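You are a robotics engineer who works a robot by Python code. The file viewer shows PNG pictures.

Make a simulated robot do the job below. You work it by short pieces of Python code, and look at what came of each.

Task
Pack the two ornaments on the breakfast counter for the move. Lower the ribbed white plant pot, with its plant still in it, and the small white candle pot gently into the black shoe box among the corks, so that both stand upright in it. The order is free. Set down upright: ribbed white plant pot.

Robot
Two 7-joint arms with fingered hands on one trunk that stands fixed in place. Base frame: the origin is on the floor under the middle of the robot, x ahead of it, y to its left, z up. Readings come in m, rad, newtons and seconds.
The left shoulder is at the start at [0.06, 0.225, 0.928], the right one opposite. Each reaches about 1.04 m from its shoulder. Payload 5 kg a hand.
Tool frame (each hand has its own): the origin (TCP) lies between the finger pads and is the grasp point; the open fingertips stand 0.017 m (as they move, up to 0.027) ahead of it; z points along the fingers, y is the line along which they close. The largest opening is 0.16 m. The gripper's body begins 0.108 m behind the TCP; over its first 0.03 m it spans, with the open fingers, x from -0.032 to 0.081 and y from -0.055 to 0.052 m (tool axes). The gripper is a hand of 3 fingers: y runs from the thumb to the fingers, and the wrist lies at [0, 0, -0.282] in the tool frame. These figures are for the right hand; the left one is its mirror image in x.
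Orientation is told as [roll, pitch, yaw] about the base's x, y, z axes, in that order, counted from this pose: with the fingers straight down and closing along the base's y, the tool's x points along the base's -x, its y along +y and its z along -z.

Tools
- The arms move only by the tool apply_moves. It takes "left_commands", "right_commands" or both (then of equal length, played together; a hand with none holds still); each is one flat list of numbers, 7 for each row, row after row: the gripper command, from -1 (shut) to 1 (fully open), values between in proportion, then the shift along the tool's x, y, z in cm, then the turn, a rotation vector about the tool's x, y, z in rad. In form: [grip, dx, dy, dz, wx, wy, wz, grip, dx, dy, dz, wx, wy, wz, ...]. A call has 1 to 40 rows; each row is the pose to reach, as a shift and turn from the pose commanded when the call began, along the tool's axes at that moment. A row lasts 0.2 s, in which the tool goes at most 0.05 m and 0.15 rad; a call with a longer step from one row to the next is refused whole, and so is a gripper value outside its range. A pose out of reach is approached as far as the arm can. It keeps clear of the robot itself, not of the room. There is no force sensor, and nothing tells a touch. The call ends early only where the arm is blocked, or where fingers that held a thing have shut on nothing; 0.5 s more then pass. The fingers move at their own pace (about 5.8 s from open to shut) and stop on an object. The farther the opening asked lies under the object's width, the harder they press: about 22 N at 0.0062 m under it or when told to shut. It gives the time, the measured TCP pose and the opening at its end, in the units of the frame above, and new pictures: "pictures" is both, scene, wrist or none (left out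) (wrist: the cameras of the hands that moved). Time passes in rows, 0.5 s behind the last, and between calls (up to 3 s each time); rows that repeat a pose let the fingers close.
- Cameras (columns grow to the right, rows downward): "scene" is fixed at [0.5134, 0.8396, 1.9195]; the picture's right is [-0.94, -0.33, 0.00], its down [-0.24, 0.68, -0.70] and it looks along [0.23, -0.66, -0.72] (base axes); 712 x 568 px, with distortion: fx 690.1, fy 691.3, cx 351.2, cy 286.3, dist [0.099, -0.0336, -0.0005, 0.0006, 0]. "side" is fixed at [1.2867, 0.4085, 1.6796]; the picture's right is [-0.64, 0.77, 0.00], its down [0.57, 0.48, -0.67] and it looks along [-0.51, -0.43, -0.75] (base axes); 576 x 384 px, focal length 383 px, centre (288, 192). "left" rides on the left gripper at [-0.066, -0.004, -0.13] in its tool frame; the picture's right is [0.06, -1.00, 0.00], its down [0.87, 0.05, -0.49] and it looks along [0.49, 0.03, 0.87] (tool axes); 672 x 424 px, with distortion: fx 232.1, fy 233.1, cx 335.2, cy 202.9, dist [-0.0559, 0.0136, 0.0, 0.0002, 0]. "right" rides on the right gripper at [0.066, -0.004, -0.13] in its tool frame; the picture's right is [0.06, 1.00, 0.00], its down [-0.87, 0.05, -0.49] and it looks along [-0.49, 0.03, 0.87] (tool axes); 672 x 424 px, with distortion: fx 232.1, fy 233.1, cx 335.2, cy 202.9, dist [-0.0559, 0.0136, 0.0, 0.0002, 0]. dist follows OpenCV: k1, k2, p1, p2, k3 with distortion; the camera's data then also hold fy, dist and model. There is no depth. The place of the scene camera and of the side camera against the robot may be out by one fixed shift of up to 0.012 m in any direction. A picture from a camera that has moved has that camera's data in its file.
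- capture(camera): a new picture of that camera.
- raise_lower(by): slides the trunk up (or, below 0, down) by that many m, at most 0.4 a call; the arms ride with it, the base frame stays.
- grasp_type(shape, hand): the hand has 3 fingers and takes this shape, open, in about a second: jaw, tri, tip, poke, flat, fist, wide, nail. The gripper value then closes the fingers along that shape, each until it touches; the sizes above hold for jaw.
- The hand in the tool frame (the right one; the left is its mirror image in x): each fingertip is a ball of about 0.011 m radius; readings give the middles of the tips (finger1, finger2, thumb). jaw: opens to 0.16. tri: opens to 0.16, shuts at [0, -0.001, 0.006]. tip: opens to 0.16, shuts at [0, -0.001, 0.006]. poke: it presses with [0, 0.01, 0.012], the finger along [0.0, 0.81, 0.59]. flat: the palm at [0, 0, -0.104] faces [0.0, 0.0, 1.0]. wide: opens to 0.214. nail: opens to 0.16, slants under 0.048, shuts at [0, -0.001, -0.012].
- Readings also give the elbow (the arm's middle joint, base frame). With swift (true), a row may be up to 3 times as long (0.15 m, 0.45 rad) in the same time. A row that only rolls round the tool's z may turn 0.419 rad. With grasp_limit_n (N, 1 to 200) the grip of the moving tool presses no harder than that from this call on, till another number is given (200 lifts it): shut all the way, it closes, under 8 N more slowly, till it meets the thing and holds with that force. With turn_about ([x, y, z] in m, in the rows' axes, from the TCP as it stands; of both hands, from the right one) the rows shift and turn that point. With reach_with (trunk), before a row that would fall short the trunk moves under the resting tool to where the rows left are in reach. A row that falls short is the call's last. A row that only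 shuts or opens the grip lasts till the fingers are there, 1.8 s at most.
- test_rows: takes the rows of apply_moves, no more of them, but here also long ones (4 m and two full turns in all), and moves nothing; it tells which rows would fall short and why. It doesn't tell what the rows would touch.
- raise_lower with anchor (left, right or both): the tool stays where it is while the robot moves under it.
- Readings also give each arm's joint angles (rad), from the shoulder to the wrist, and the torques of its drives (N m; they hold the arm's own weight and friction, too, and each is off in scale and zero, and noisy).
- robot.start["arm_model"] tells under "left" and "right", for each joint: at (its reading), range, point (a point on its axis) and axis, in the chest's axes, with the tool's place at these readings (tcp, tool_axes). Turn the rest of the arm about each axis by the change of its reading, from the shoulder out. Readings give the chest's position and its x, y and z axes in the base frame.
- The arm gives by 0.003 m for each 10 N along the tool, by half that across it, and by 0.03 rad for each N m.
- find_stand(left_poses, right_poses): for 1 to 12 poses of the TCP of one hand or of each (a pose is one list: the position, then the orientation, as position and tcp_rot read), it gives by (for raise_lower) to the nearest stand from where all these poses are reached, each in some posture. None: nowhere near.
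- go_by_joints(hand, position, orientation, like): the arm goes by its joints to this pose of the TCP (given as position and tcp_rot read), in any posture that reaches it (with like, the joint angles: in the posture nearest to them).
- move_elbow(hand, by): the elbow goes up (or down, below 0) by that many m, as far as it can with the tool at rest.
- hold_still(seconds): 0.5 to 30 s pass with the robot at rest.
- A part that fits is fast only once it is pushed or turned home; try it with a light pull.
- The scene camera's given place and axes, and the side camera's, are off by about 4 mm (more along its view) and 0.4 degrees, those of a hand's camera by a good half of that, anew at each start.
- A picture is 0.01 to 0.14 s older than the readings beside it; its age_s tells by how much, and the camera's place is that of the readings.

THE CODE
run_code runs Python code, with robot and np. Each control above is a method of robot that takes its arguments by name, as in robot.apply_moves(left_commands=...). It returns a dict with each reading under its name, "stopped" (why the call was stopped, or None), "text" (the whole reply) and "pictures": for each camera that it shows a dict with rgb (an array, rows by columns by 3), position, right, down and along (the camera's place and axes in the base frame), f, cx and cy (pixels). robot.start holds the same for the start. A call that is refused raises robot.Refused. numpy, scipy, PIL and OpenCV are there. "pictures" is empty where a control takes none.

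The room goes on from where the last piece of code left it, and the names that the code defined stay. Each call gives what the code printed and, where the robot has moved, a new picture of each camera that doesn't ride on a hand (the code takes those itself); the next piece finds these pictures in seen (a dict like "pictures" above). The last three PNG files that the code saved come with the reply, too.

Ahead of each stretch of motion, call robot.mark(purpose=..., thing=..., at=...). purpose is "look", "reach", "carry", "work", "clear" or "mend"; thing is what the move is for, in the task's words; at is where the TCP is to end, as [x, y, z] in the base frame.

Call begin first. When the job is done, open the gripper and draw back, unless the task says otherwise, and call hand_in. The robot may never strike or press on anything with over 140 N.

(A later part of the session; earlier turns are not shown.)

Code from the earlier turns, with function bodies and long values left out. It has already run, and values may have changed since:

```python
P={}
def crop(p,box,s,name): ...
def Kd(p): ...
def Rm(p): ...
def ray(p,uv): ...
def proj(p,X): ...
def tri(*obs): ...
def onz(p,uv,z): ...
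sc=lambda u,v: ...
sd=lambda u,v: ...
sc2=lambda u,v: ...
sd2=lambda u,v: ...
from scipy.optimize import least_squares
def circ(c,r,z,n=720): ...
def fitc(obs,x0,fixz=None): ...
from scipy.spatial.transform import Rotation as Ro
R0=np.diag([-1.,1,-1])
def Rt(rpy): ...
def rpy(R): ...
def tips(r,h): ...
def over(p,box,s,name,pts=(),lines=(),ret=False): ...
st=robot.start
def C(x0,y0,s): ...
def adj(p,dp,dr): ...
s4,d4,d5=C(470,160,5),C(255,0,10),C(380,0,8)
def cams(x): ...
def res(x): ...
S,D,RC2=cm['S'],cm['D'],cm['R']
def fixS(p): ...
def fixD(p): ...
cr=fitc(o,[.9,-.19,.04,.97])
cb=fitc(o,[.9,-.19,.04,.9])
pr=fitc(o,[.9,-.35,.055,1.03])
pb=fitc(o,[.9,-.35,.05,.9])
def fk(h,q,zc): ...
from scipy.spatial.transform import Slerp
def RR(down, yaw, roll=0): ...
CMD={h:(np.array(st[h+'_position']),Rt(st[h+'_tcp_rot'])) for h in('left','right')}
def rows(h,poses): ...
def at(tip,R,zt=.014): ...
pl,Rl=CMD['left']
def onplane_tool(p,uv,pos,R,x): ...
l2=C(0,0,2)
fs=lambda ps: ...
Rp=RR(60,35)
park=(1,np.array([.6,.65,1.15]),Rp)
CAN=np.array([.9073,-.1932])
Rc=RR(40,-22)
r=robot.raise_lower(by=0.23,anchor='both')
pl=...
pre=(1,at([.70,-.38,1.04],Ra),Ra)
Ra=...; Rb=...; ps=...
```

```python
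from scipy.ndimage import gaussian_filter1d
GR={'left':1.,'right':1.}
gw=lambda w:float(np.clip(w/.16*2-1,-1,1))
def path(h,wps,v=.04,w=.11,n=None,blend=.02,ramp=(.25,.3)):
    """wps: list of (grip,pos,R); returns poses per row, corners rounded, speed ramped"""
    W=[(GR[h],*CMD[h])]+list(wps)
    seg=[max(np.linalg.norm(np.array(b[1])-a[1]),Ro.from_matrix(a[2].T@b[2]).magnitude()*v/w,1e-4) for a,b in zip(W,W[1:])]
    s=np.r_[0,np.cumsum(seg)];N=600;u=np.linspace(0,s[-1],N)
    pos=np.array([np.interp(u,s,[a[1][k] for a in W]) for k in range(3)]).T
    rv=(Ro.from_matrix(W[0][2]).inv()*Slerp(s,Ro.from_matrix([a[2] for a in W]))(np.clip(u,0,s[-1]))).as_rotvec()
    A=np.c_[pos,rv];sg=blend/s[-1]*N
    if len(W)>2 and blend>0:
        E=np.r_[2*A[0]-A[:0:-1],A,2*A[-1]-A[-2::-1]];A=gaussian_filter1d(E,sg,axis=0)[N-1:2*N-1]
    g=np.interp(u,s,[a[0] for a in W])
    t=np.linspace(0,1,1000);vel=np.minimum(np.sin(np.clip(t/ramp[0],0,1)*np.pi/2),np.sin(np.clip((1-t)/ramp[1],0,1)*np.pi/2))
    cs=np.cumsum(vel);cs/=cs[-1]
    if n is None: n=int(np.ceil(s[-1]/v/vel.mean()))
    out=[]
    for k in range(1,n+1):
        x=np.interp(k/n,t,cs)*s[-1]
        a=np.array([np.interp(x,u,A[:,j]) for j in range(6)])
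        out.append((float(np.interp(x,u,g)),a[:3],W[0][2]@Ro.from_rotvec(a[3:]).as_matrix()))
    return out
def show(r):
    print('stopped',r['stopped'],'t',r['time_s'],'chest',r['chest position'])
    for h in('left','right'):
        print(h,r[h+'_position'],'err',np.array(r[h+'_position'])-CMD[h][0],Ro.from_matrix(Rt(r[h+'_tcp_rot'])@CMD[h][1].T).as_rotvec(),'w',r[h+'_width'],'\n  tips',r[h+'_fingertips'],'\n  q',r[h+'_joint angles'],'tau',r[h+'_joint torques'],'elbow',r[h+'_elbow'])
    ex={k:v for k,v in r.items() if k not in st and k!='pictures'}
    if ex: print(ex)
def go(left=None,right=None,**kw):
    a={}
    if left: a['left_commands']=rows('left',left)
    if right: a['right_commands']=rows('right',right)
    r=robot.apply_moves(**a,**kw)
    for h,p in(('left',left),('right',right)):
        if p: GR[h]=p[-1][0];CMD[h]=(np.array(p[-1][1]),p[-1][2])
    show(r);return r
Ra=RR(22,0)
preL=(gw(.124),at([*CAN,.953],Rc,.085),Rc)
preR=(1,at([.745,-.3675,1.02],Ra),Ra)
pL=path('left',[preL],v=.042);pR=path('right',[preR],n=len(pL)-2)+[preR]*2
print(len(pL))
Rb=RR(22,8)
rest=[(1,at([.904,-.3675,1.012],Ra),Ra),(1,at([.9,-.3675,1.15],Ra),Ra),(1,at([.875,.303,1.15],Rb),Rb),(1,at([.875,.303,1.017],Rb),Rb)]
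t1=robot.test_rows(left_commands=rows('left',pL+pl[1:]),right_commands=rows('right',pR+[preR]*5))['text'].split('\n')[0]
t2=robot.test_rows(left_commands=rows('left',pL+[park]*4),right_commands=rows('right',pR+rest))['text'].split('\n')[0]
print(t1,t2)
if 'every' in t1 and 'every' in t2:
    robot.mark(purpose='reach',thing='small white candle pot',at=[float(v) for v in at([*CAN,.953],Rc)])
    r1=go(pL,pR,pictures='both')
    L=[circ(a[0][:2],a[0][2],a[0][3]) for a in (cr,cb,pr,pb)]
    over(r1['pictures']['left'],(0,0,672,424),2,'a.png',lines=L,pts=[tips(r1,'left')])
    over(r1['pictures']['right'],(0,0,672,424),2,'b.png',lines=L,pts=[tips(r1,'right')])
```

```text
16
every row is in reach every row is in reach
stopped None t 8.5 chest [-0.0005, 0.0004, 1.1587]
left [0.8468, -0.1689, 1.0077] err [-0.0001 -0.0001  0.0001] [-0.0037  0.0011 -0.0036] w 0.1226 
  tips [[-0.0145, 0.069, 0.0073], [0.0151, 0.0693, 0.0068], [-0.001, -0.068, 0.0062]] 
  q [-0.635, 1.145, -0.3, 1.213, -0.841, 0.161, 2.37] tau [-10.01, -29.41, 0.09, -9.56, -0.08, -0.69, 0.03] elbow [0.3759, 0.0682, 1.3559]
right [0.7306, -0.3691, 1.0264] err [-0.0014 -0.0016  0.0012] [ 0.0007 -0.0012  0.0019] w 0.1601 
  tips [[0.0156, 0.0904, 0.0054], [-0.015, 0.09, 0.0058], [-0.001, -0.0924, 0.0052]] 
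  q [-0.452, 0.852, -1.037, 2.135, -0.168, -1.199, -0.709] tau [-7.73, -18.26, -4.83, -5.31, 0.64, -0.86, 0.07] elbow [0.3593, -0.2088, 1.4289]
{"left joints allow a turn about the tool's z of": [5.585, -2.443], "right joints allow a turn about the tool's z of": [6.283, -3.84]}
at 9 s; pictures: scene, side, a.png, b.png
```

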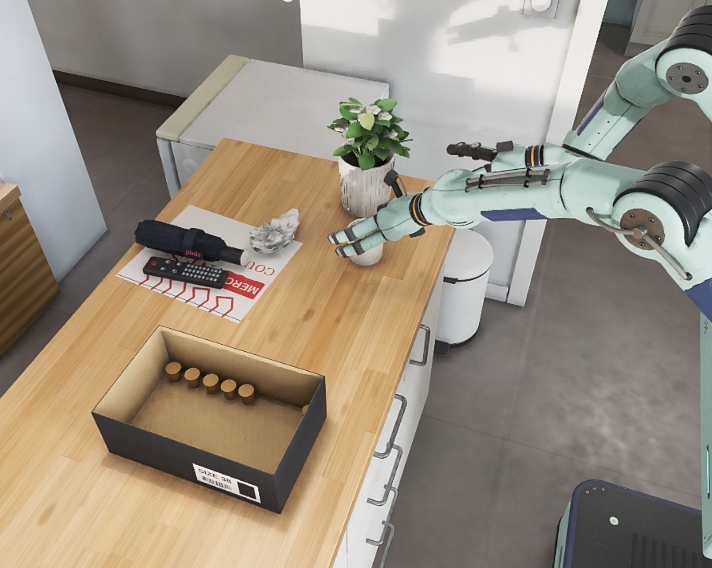

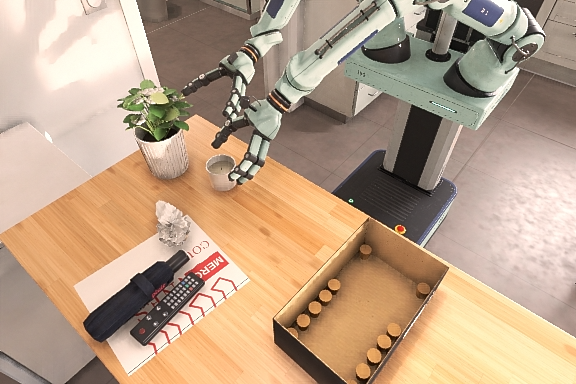

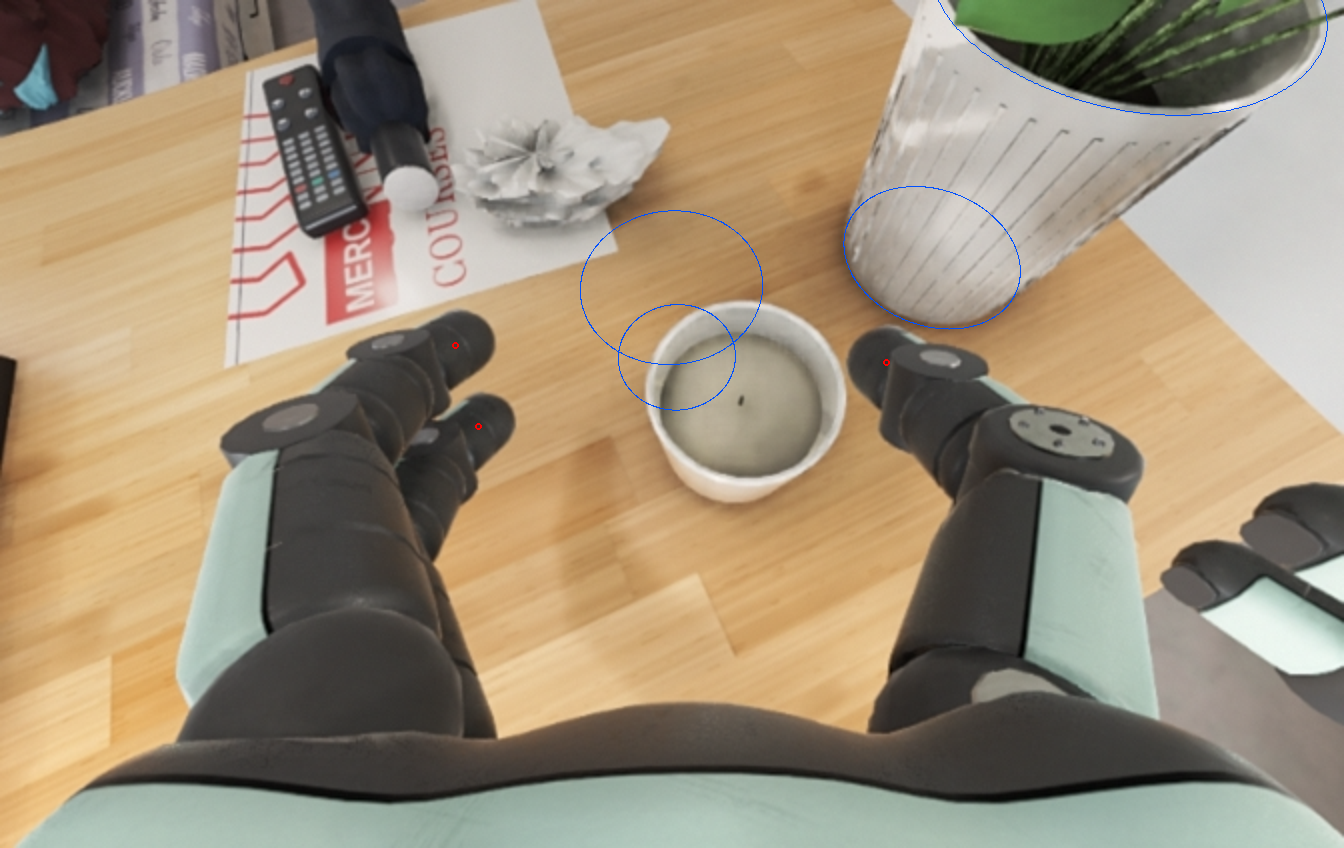

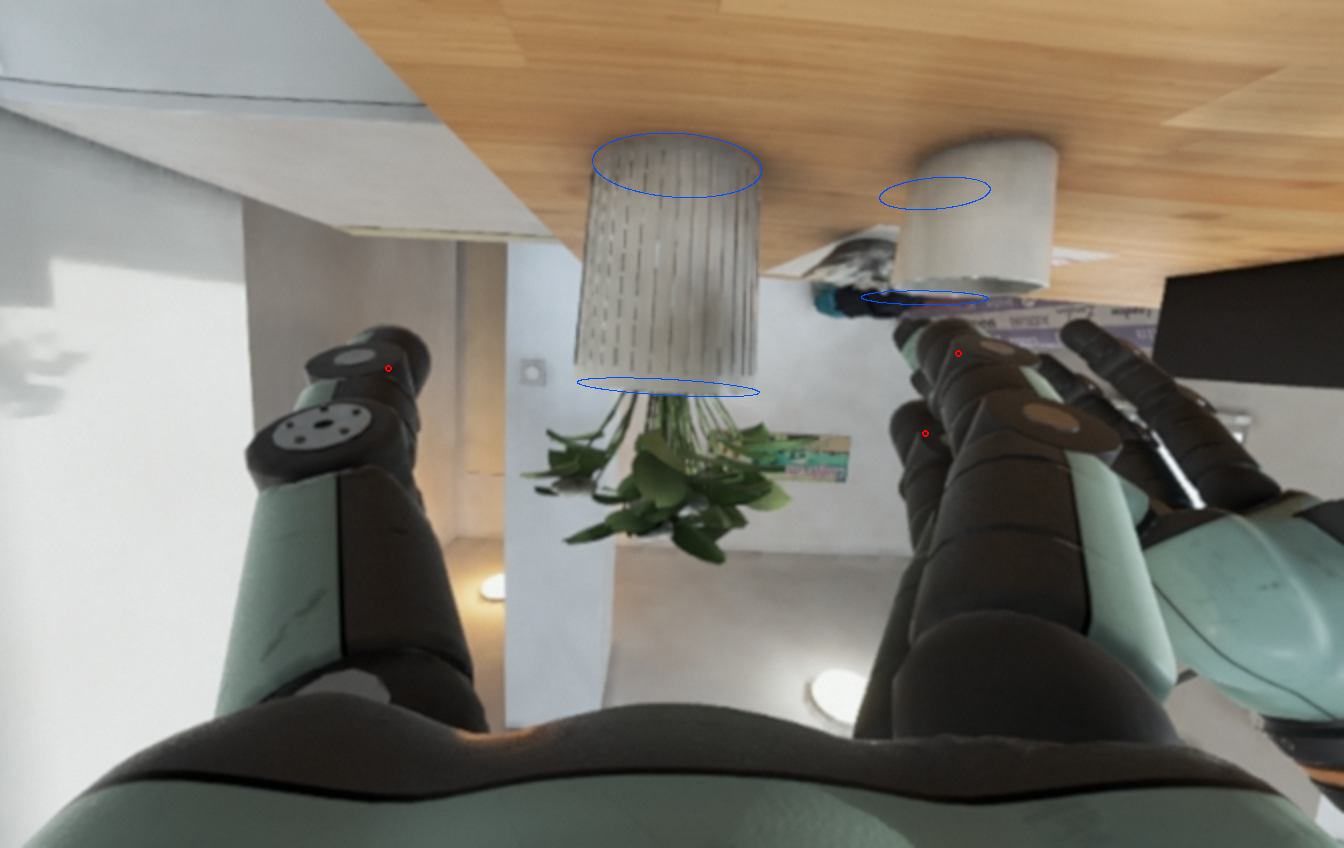

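```python
def caps(cs=('scene','side','left','right')):
    Q={c:robot.capture(camera=c)['pictures'][c] for c in cs}
    if 'scene' in Q: Q['scene']=fixS(Q['scene'])
    if 'side' in Q: Q['side']=fixD(Q['side'])
    return Q
Q1=caps()
LC=r1['pictures']['left']
o=[(LC,l2(*q)) for q in [(646,392),(660,342),(700,310),(745,300),(795,313),(832,350),(846,395),(835,440),(800,475),(750,490),(700,476),(660,436)]]
c2=fitc(o,[.85,-.2,.04,.97]);c3=fitc(o,[.85,-.2,.04],.97);print(c2,c3)
CAN2=c3[0][:2]
L=[circ(CAN2,.04,.97),circ(CAN2,.034,.90)]+[circ(a[0][:2],a[0][2],a[0][3]) for a in (pr,pb)]
over(Q1['left'],(280,120,470,280),5,'a.png',lines=L)
over(Q1['side'],(100,40,300,225),6,'b.png',lines=L,pts=[tips(r1,'left'),tips(r1,'right')])
over(Q1['right'],(240,50,560,300),4,'c.png',lines=L)
```

```text
(array([ 0.7932, -0.1496,  0.    ,  1.1404]), np.float64(1.7750549038522334e-09)) (array([ 0.8494, -0.1994,  0.0398]), np.float64(0.0009502558417732732))
at 9 s; pictures: a.png, b.png, c.png
```

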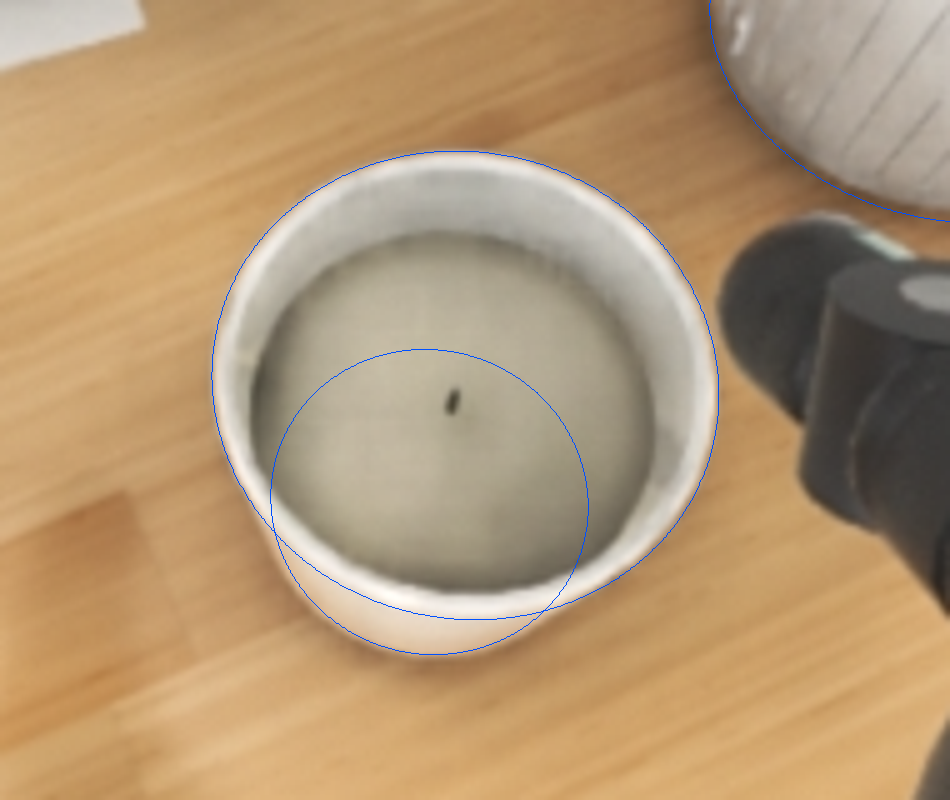

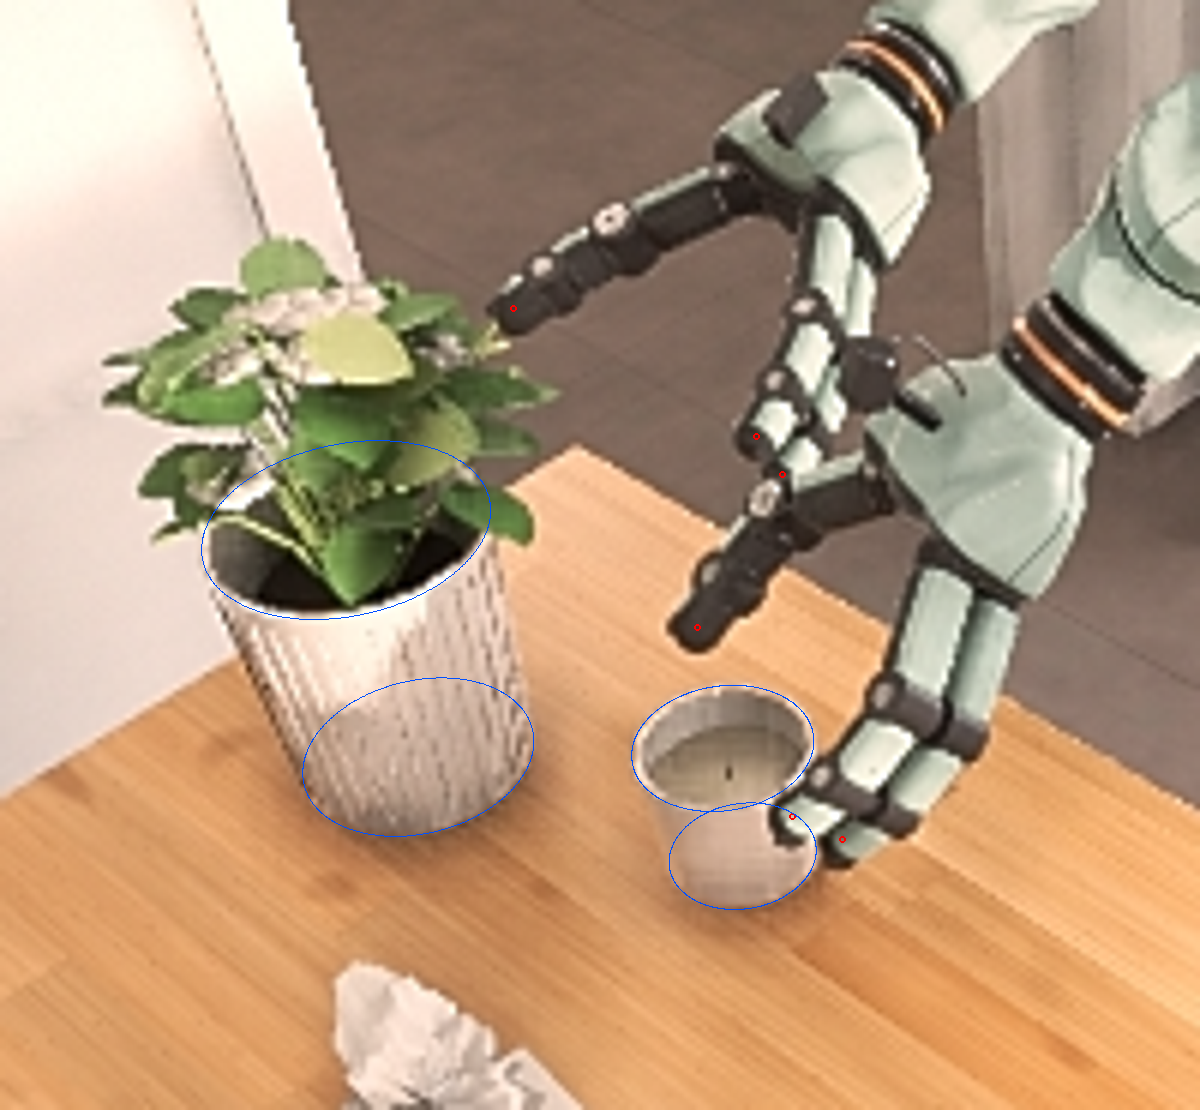

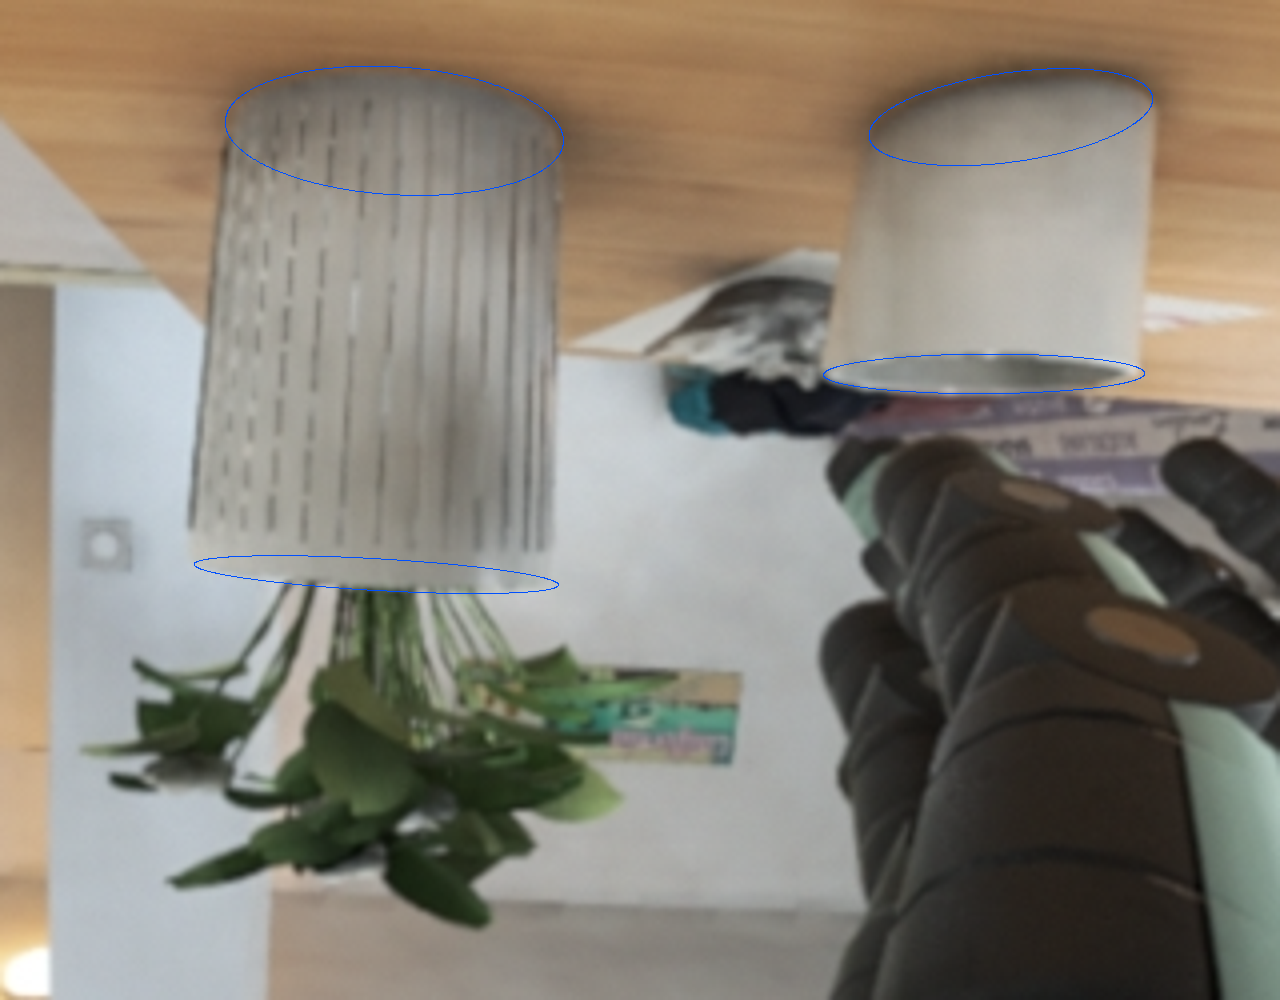

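```python
gC=at([*CAN2,.953],Rc,.006)
pL=path('left',[(gw(.124),at([*CAN2,.995],Rc,.006),Rc),(gw(.108),gC,Rc)],v=.016,blend=.008)
print(len(pL),robot.test_rows(left_commands=rows('left',pL))['text'])
robot.mark(purpose='reach',thing='small white candle pot',at=[float(v) for v in gC])
r2_=go(pL,pictures='wrist')
L=[circ(CAN2,.04,.97),circ(CAN2,.034,.90)]
Q2=caps()
over(Q2['left'],(100,50,600,400),2,'a.png',lines=L,pts=[tips(r2_,'left')])
over(Q2['side'],(170,110,290,225),8,'b.png',lines=L,pts=[tips(r2_,'left')])
print(tips(r2_,'left')-[*CAN2,0])
```

```text
6 every row is in reach
left fingertips at the last pose, as now bent (base frame): [[0.885, -0.139, 0.963], [0.867, -0.131, 0.94], [0.824, -0.262, 0.952]]
stopped None t 10.2 chest [0.0012, 0.0011, 1.1589]
left [0.8439, -0.1966, 0.9572] err [-0.0013  0.0011  0.0003] [-0.0057  0.003  -0.0017] w 0.1073 
  tips [[-0.0144, 0.0617, 0.0058], [0.015, 0.0623, 0.0063], [-0.0002, -0.0629, 0.0055]] 
  q [-0.679, 1.272, -0.374, 1.147, -0.864, 0.106, 2.519] tau [-9.32, -30.27, -0.92, -9.36, -0.05, -0.65, -0.01] elbow [0.3779, 0.0324, 1.3168]
right [0.7306, -0.3692, 1.0264] err [-0.0014 -0.0017  0.0012] [0.0007 0.0008 0.0019] w 0.1601 
  tips [[0.0156, 0.0904, 0.0054], [-0.015, 0.09, 0.0058], [-0.001, -0.0924, 0.0052]] 
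  q [-0.457, 0.864, -1.049, 2.135, -0.164, -1.208, -0.693] tau [-7.65, -17.94, -5.02, -5.17, 0.74, -0.93, 0.01] elbow [0.3563, -0.2051, 1.4299]
{"left joints allow a turn about the tool's z of": [5.76, -2.443]}
[[ 0.0304  0.0548  0.9641]
 [ 0.0134  0.0622  0.9413]
 [-0.0252 -0.0571  0.9542]]
at 10 s; pictures: scene, side, a.png, b.png
```

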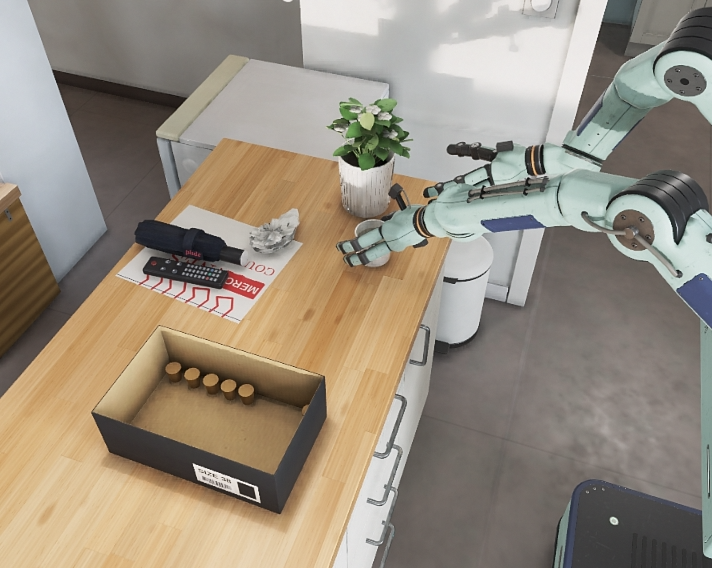

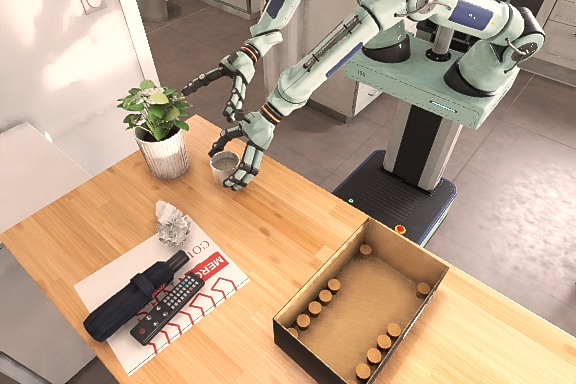

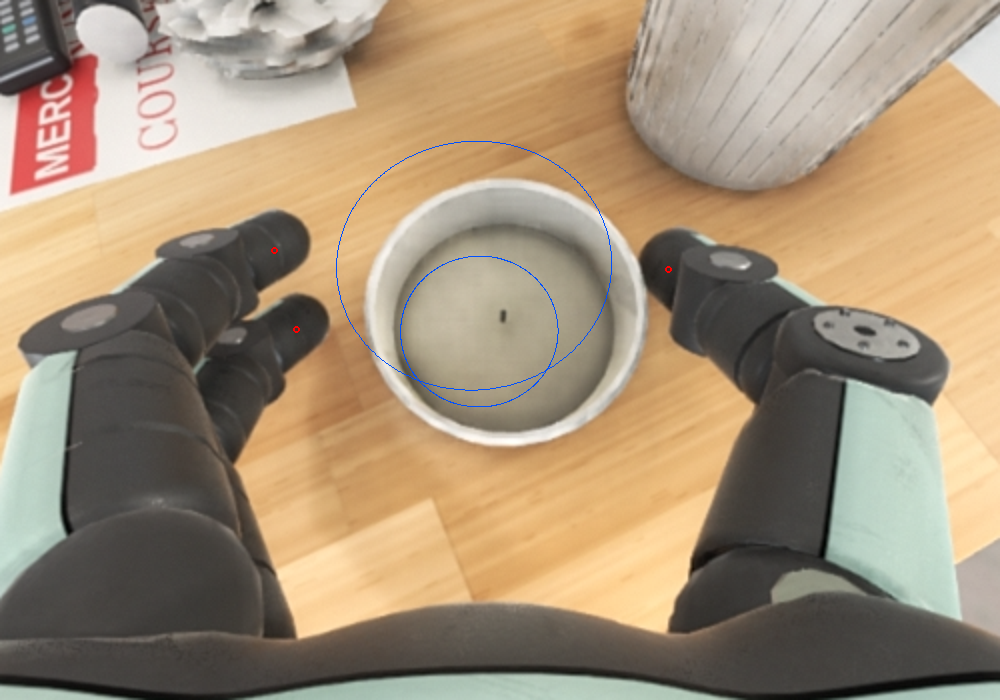

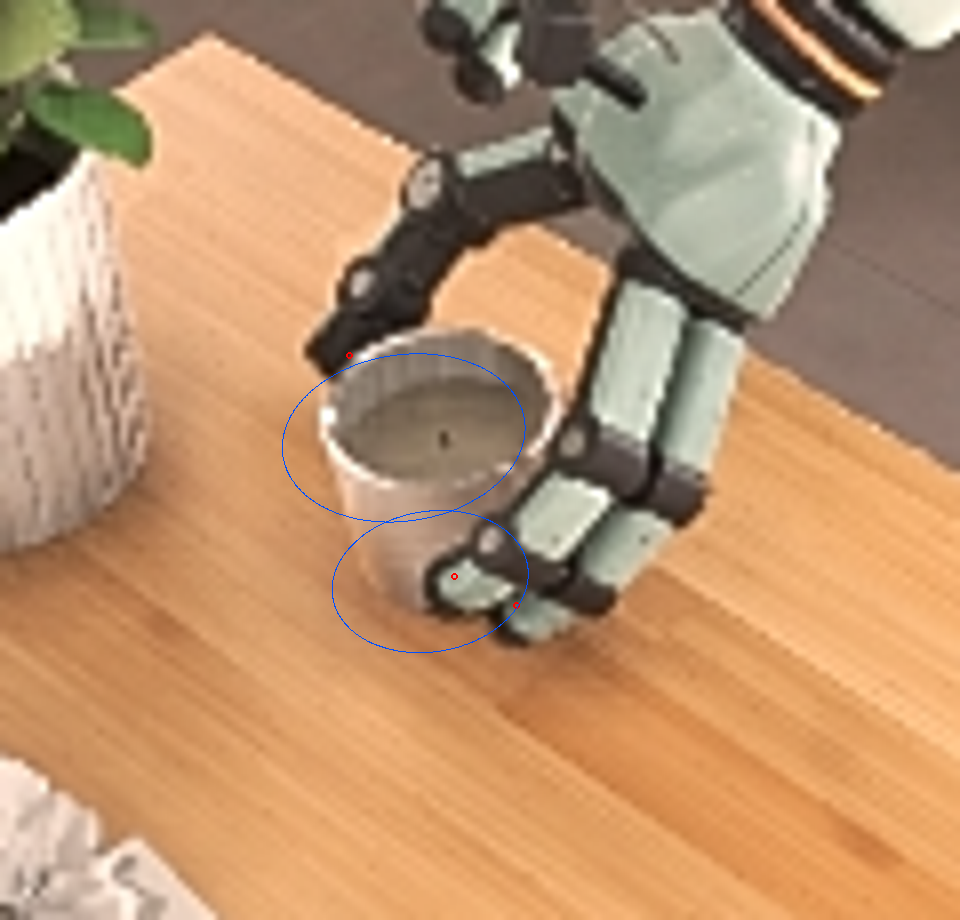

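```python
from scipy.ndimage import map_coordinates
def rimfit(p,c0,z=.97,r0=.04,rng=.006):
    im=p['rgb'].astype(float);sat=(im[...,2])   # white rim is bright in blue, wood and pads are not
    c=np.array(c0,float);r=r0
    for it in range(4):
        E=[]
        for t in np.linspace(0,2*np.pi,72,endpoint=False):
            rr=np.linspace(r-rng*.5,r+rng,50);X=np.c_[c[0]+rr*np.cos(t),c[1]+rr*np.sin(t),np.full(50,z)]
            uv=proj(p,X);v=gaussian_filter1d(map_coordinates(sat,[uv[:,1],uv[:,0]],order=1),1.5);g=np.gradient(v);k=g.argmin()
            if g[k]<-4 and 0<k<49: E.append(X[k,:2])
        E=np.array(E);s=least_squares(lambda x:np.linalg.norm(E-x[:2],axis=1)-x[2],[*c,r],loss='cauchy',f_scale=.0005);c,r=s.x[:2],s.x[2]
    return c,round(r,4),len(E),round(float(np.median(np.abs(s.fun))),5)
print(rimfit(r1['pictures']['left'],CAN2),rimfit(Q1['left'],CAN2))
c0=[.836,-.203]
print(rimfit(r2_['pictures']['left'],c0),r2_['pictures']['left']['age_s'],rimfit(Q2['left'],c0),Q2['left']['age_s'])
r=robot.hold_still(seconds=0.5);print(r['time_s'])
Q3=caps();f=rimfit(Q3['left'],c0);print(f)
L=[circ(f[0],.04,.97),circ(f[0],.034,.90)]
over(Q3['left'],(100,50,600,400),2,'a.png',lines=L,pts=[tips(r,'left')])
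over(Q3['side'],(170,110,290,225),8,'b.png',lines=L,pts=[tips(r,'left')])
```

```text
(array([ 0.8495, -0.1993]), np.float64(0.0396), 71, 0.00013) (array([ 0.8496, -0.1993]), np.float64(0.0396), 71, 0.00014)
(array([ 0.8327, -0.2016]), np.float64(0.0395), 72, 0.00012) 0.029 (array([ 0.8327, -0.2016]), np.float64(0.0395), 72, 0.00011) 0.029
10.7
(array([ 0.8327, -0.2016]), np.float64(0.0396), 72, 0.00011)
at 11 s; pictures: scene, side, a.png, b.png
```

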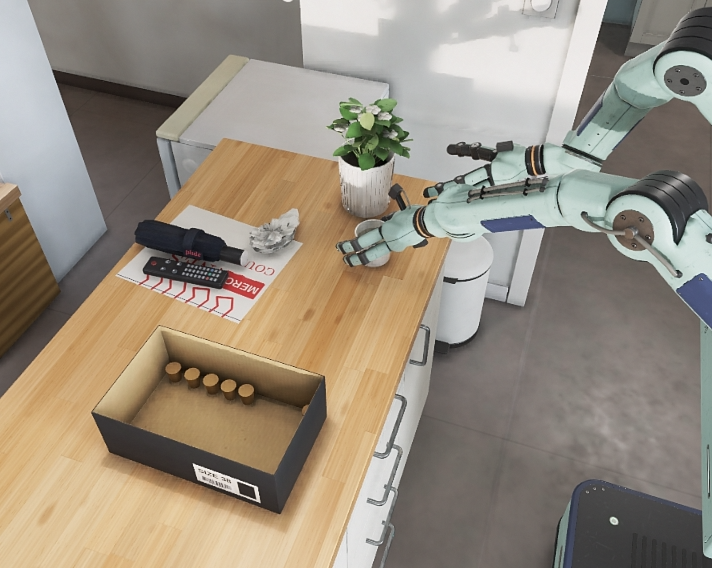

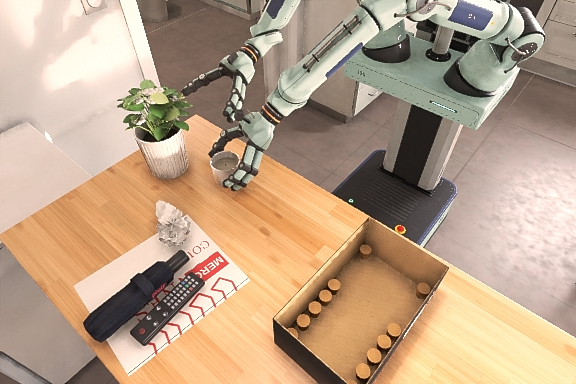

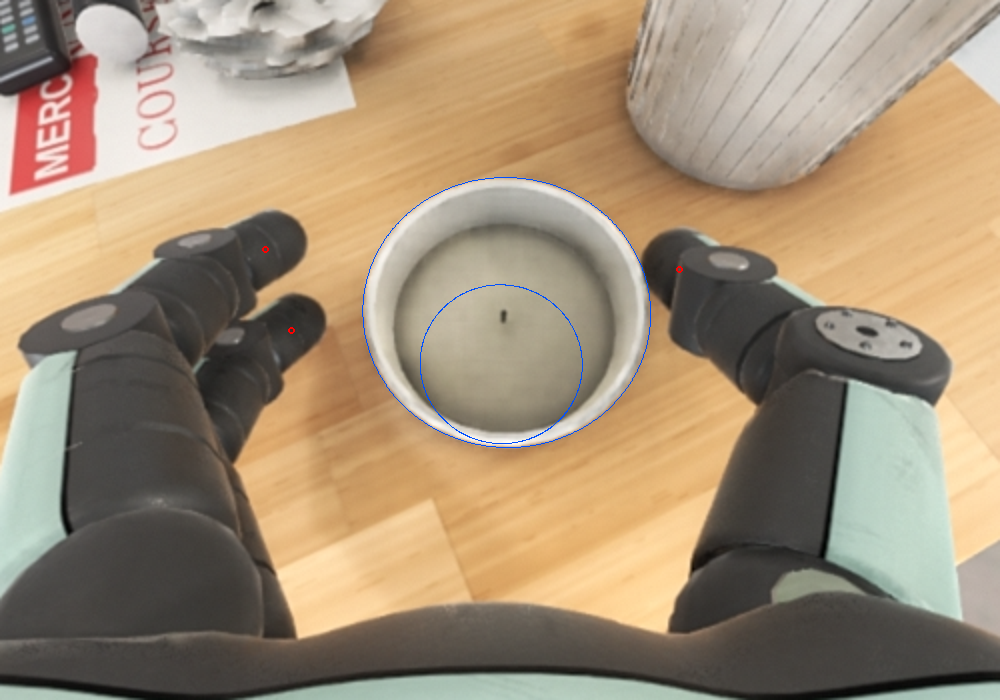

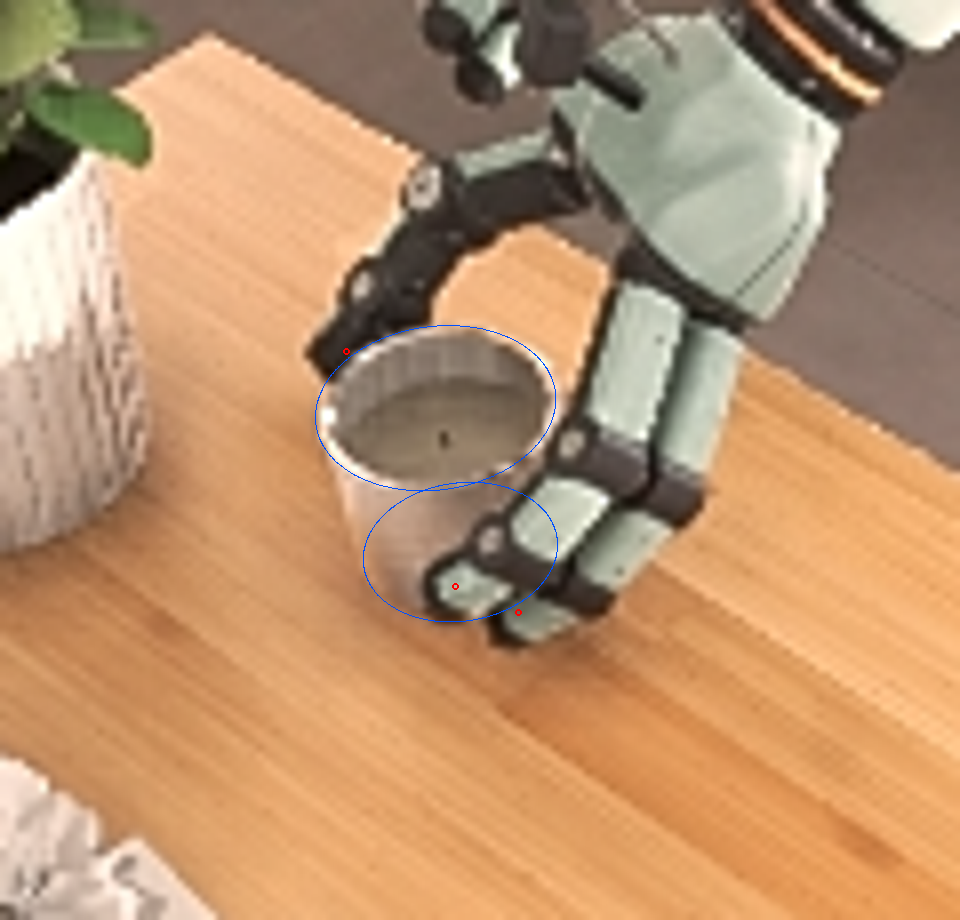

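```python
CAN3=f[0].copy()
gC=at([CAN3[0]+.0005,CAN3[1],.9522],Rc,.006)
pL=path('left',[(gw(.096),gC,Rc)],n=3)+[(-1,gC,Rc)]
robot.mark(purpose='reach',thing='small white candle pot',at=[float(v) for v in gC])
r3_=go(pL,grasp_limit_n=16,pictures='wrist')
Q4=caps();f4=rimfit(Q4['left'],CAN3);print(f4)
L=[circ(f4[0],.04,.97),circ(f4[0],.034,.90)]
over(Q4['left'],(80,50,600,400),2,'a.png',lines=L,pts=[tips(r3_,'left')])
over(Q4['side'],(170,110,290,225),8,'b.png',lines=L,pts=[tips(r3_,'left')])
over(Q4['right'],(420,40,672,260),4,'c.png',lines=L,pts=[tips(r3_,'left')])
print(tips(r3_,'left')-[*f4[0],0])
```

```text
stopped None t 13.3 chest [0.0012, 0.0011, 1.1588]
left [0.8291, -0.199, 0.9541] err [ 0.0001  0.0009 -0.002 ] [-0.0057  0.003  -0.0017] w 0.0705 
  tips [[-0.015, 0.0462, 0.0063], [0.0147, 0.0444, 0.0055], [-0.0007, -0.0473, 0.0045]] 
  q [-0.75, 1.267, -0.459, 1.22, -0.819, 0.044, 2.583] tau [-9.83, -30.09, -1.49, -9.68, -0.09, -0.57, 0.0] elbow [0.3616, 0.0125, 1.3279]
right [0.7307, -0.3692, 1.0264] err [-0.0013 -0.0017  0.0012] [0.0007 0.0008 0.0019] w 0.1601 
  tips [[0.0156, 0.0904, 0.0054], [-0.015, 0.09, 0.0058], [-0.001, -0.0924, 0.0052]] 
  q [-0.457, 0.864, -1.049, 2.135, -0.164, -1.208, -0.693] tau [-8.13, -17.97, -4.98, -5.1, 0.7, -0.9, 0.04] elbow [0.3563, -0.2051, 1.4299]
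{"left joints allow a turn about the tool's z of": [5.934, -2.443]}
(array([ 0.8321, -0.2015]), np.float64(0.0395), 72, 0.00014)
[[ 0.0278  0.0399  0.9612]
 [ 0.0088  0.0455  0.939 ]
 [-0.0171 -0.0428  0.952 ]]
at 13 s; pictures: scene, side, a.png, b.png, c.png
```

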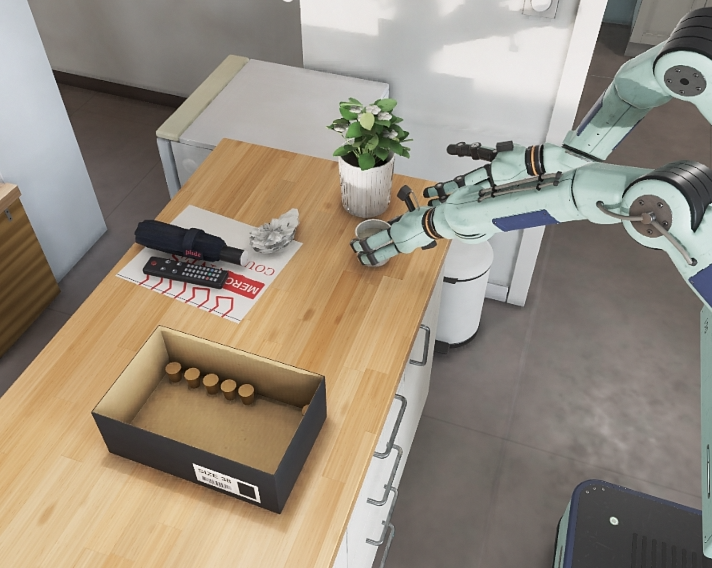

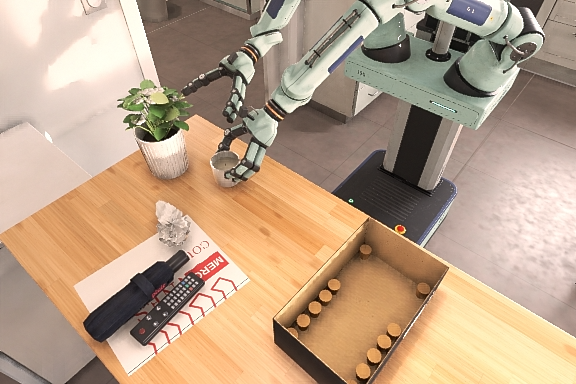

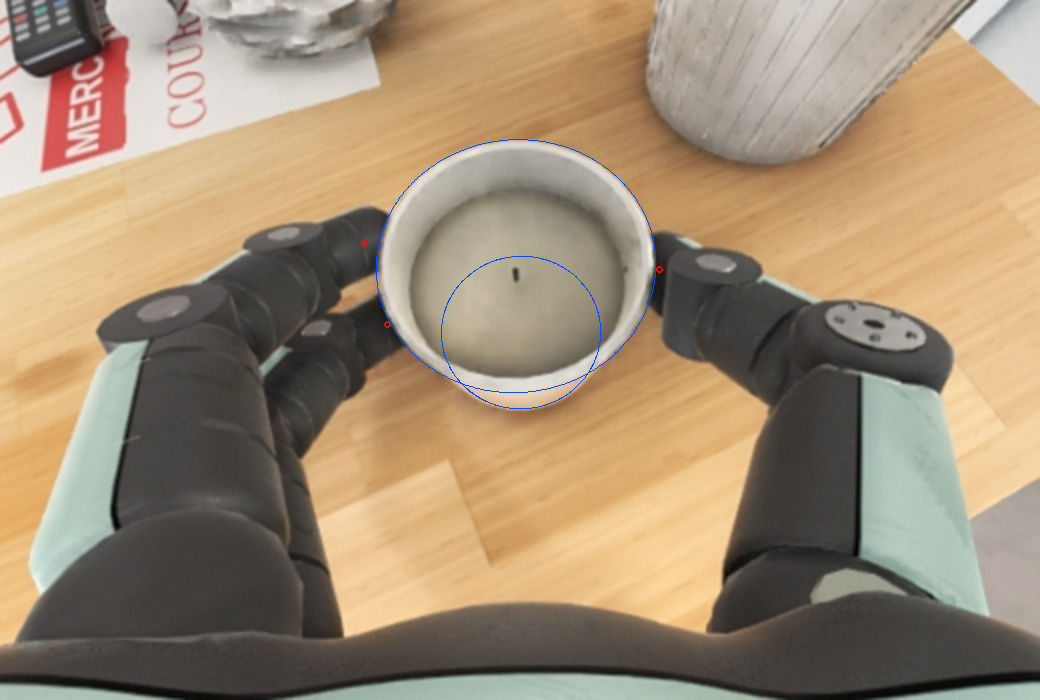

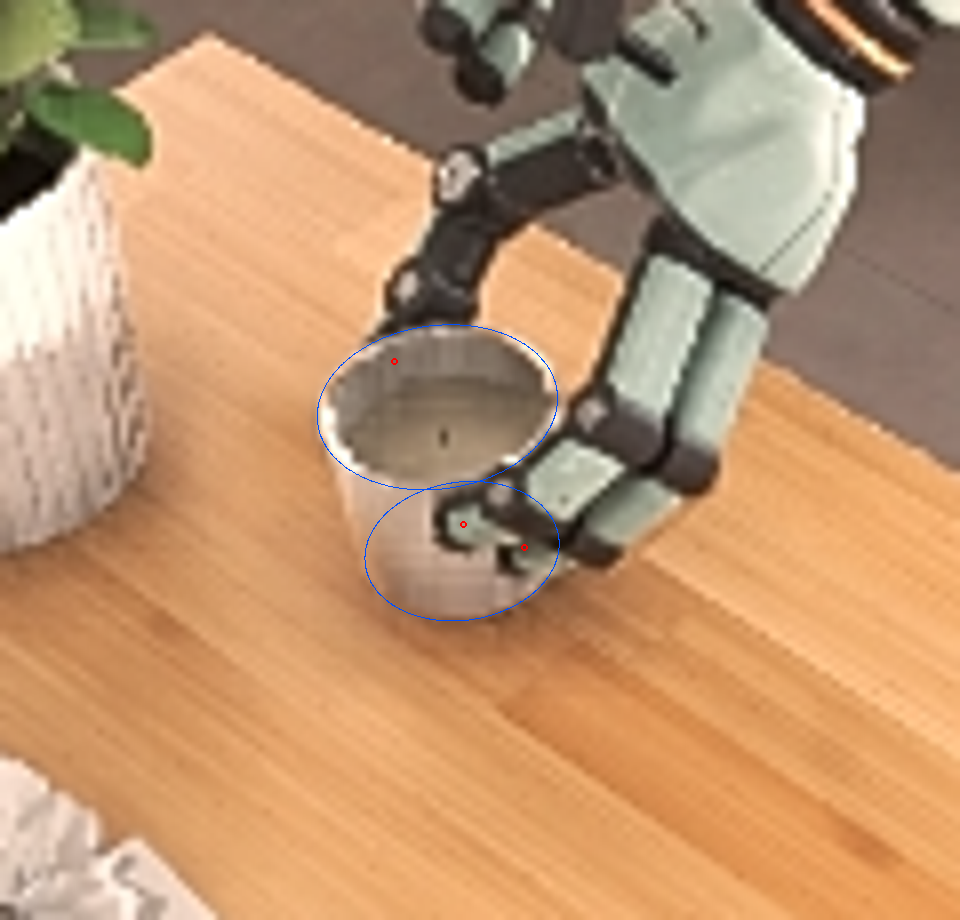

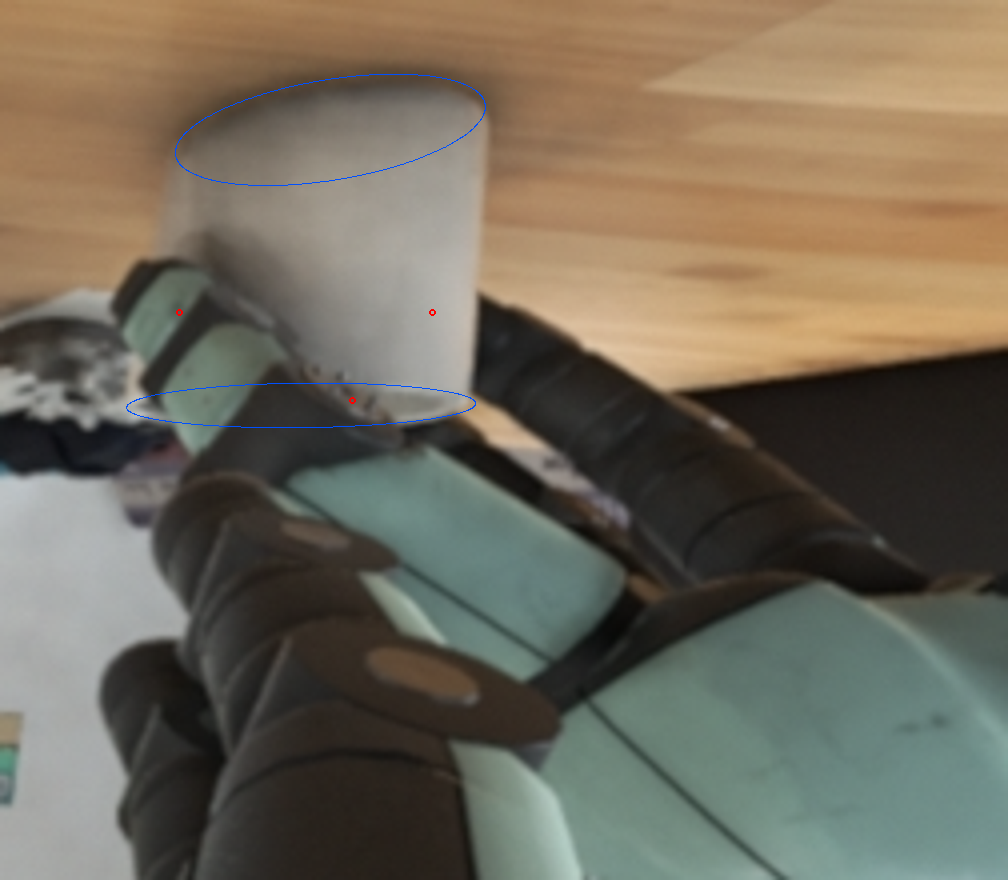

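```python
def pose(r,h): return np.array(r[h+'_position']),Rt(r[h+'_tcp_rot'])
pg,Rg=pose(r3_,'left')
can_t=Rg.T@(np.array([*f4[0],.90])-pg);up_t=Rg.T@np.array([0,0,1.]);print(can_t,up_t)
l3=C(80,50,2)
for q,x in [((162,308),-.029),((284,234),-.028),((875,324),-.017),((714,262),-.014)]: print('w.07',onplane_tool(Q4['left'],l3(*q),pg,Rg,x))
for q,x in [((291,418),-.029),((387,342),-.028),((1061,431),-.017),((939,358),-.014)]: print('w.122',onplane_tool(LC,l2(*q),*pose(r1,'left'),x))
Rb=RR(40,-1.5)
def tcp_can(base,R): return np.array(base)-R@can_t
Rm_=RR(40,-11)
hov=tcp_can([1.005,.297,1.03],Rb)
pL=path('left',[(-1,gC+[.004,.012,.04],Rc),(-1,tcp_can([.885,0.0,1.045],Rm_),Rm_),(-1,tcp_can([.96,.2,1.05],RR(40,-4)),RR(40,-4)),(-1,hov,Rb)],v=.038,blend=.025)
t1=robot.test_rows(left_commands=rows('left',pL+[(-1,tcp_can([1.02,.297,.904],Rb),Rb)]))['text'];print(len(pL),t1)
if 'every' in t1:
    robot.mark(purpose='carry',thing='small white candle pot',at=[float(v) for v in tcp_can([1.02,.297,.904],Rb)])
    r4_=go(pL,pictures='wrist')
    Q5=caps();pg,Rg=pose(r4_,'left');b=pg+Rg@can_t;print(b,Rg@up_t)
    BOX=np.array([[.783,.213],[.789,.3995],[1.096,.390],[1.0902,.2038],[.783,.213]])
    CK=[onz(D,sd(*q),.935)[:2] for q in [(529,221),(818,416),(670,623),(620,683),(570,751),(515,829),(371,397),(328,453),(275,511),(217,577)]]+[onz(S,sc(374,231),.935)[:2]]
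    print(np.array(CK))
    LB=[np.c_[BOX,[1.0165]*5]]+[circ(c,.0135,.935,40) for c in CK]
    top=b+Rg@up_t*.07
    L=LB+[circ(top,.04,top[2]),circ(b,.034,b[2])]
    over(Q5['left'],(0,0,672,424),2,'a.png',lines=L)
    over(Q5['scene'],(80,230,380,530),4,'b.png',lines=L)
```

```text
[ 0.0391 -0.0009  0.0376] [-0.7656 -0.0064 -0.6433]
w.07 [-0.029   0.0636 -0.058 ]
w.07 [-0.028   0.0579 -0.018 ]
w.07 [-0.017  -0.0699 -0.0577]
w.07 [-0.014  -0.0536 -0.0202]
w.122 [-0.029   0.0658 -0.0618]
w.122 [-0.028   0.0699 -0.0231]
w.122 [-0.017  -0.071  -0.0599]
w.122 [-0.014  -0.0691 -0.0199]
20 every row is in reach
left fingertips at the last pose, as now bent (base frame): [[1.032, 0.344, 0.964], [1.012, 0.344, 0.941], [1.019, 0.252, 0.953]]
stopped None t 17.7 chest [0.0002, -0.0003, 1.1573]
left [1.0012, 0.2987, 1.083] err [-0.0001  0.0007 -0.0011] [ 0.0025 -0.0014 -0.0008] w 0.0705 
  tips [[-0.015, 0.0462, 0.0063], [0.0147, 0.0444, 0.0055], [-0.0007, -0.0473, 0.0045]] 
  q [0.112, 1.079, 0.182, 0.693, -0.744, 0.604, 1.504] tau [-12.39, -33.36, 4.3, -10.27, -0.08, -1.51, 0.05] elbow [0.4302, 0.312, 1.2911]
right [0.7307, -0.3691, 1.0264] err [-0.0013 -0.0016  0.0012] [0.0007 0.0008 0.0019] w 0.1601 
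  tips [[0.0156, 0.0904, 0.0054], [-0.015, 0.09, 0.0058], [-0.001, -0.0924, 0.0052]] 
  q [-0.459, 0.862, -1.051, 2.135, -0.166, -1.206, -0.691] tau [-7.59, -17.74, -4.81, -5.31, 0.73, -0.94, 0.03] elbow [0.3617, -0.2067, 1.4258]
{"left joints allow a turn about the tool's z of": [4.538, -2.094]}
[1.005  0.2979 1.0289] [-0.0022 -0.0089  1.    ]
[[0.8046 0.2314]
 [0.809  0.3789]
 [0.9288 0.3757]
 [0.9621 0.3727]
 [0.9965 0.3715]
 [1.0336 0.3708]
 [0.9245 0.2278]
 [0.9573 0.2292]
 [0.9921 0.2278]
 [1.0294 0.227 ]
 [1.0664 0.2264]]
at 18 s; pictures: scene, side, a.png, b.png
```

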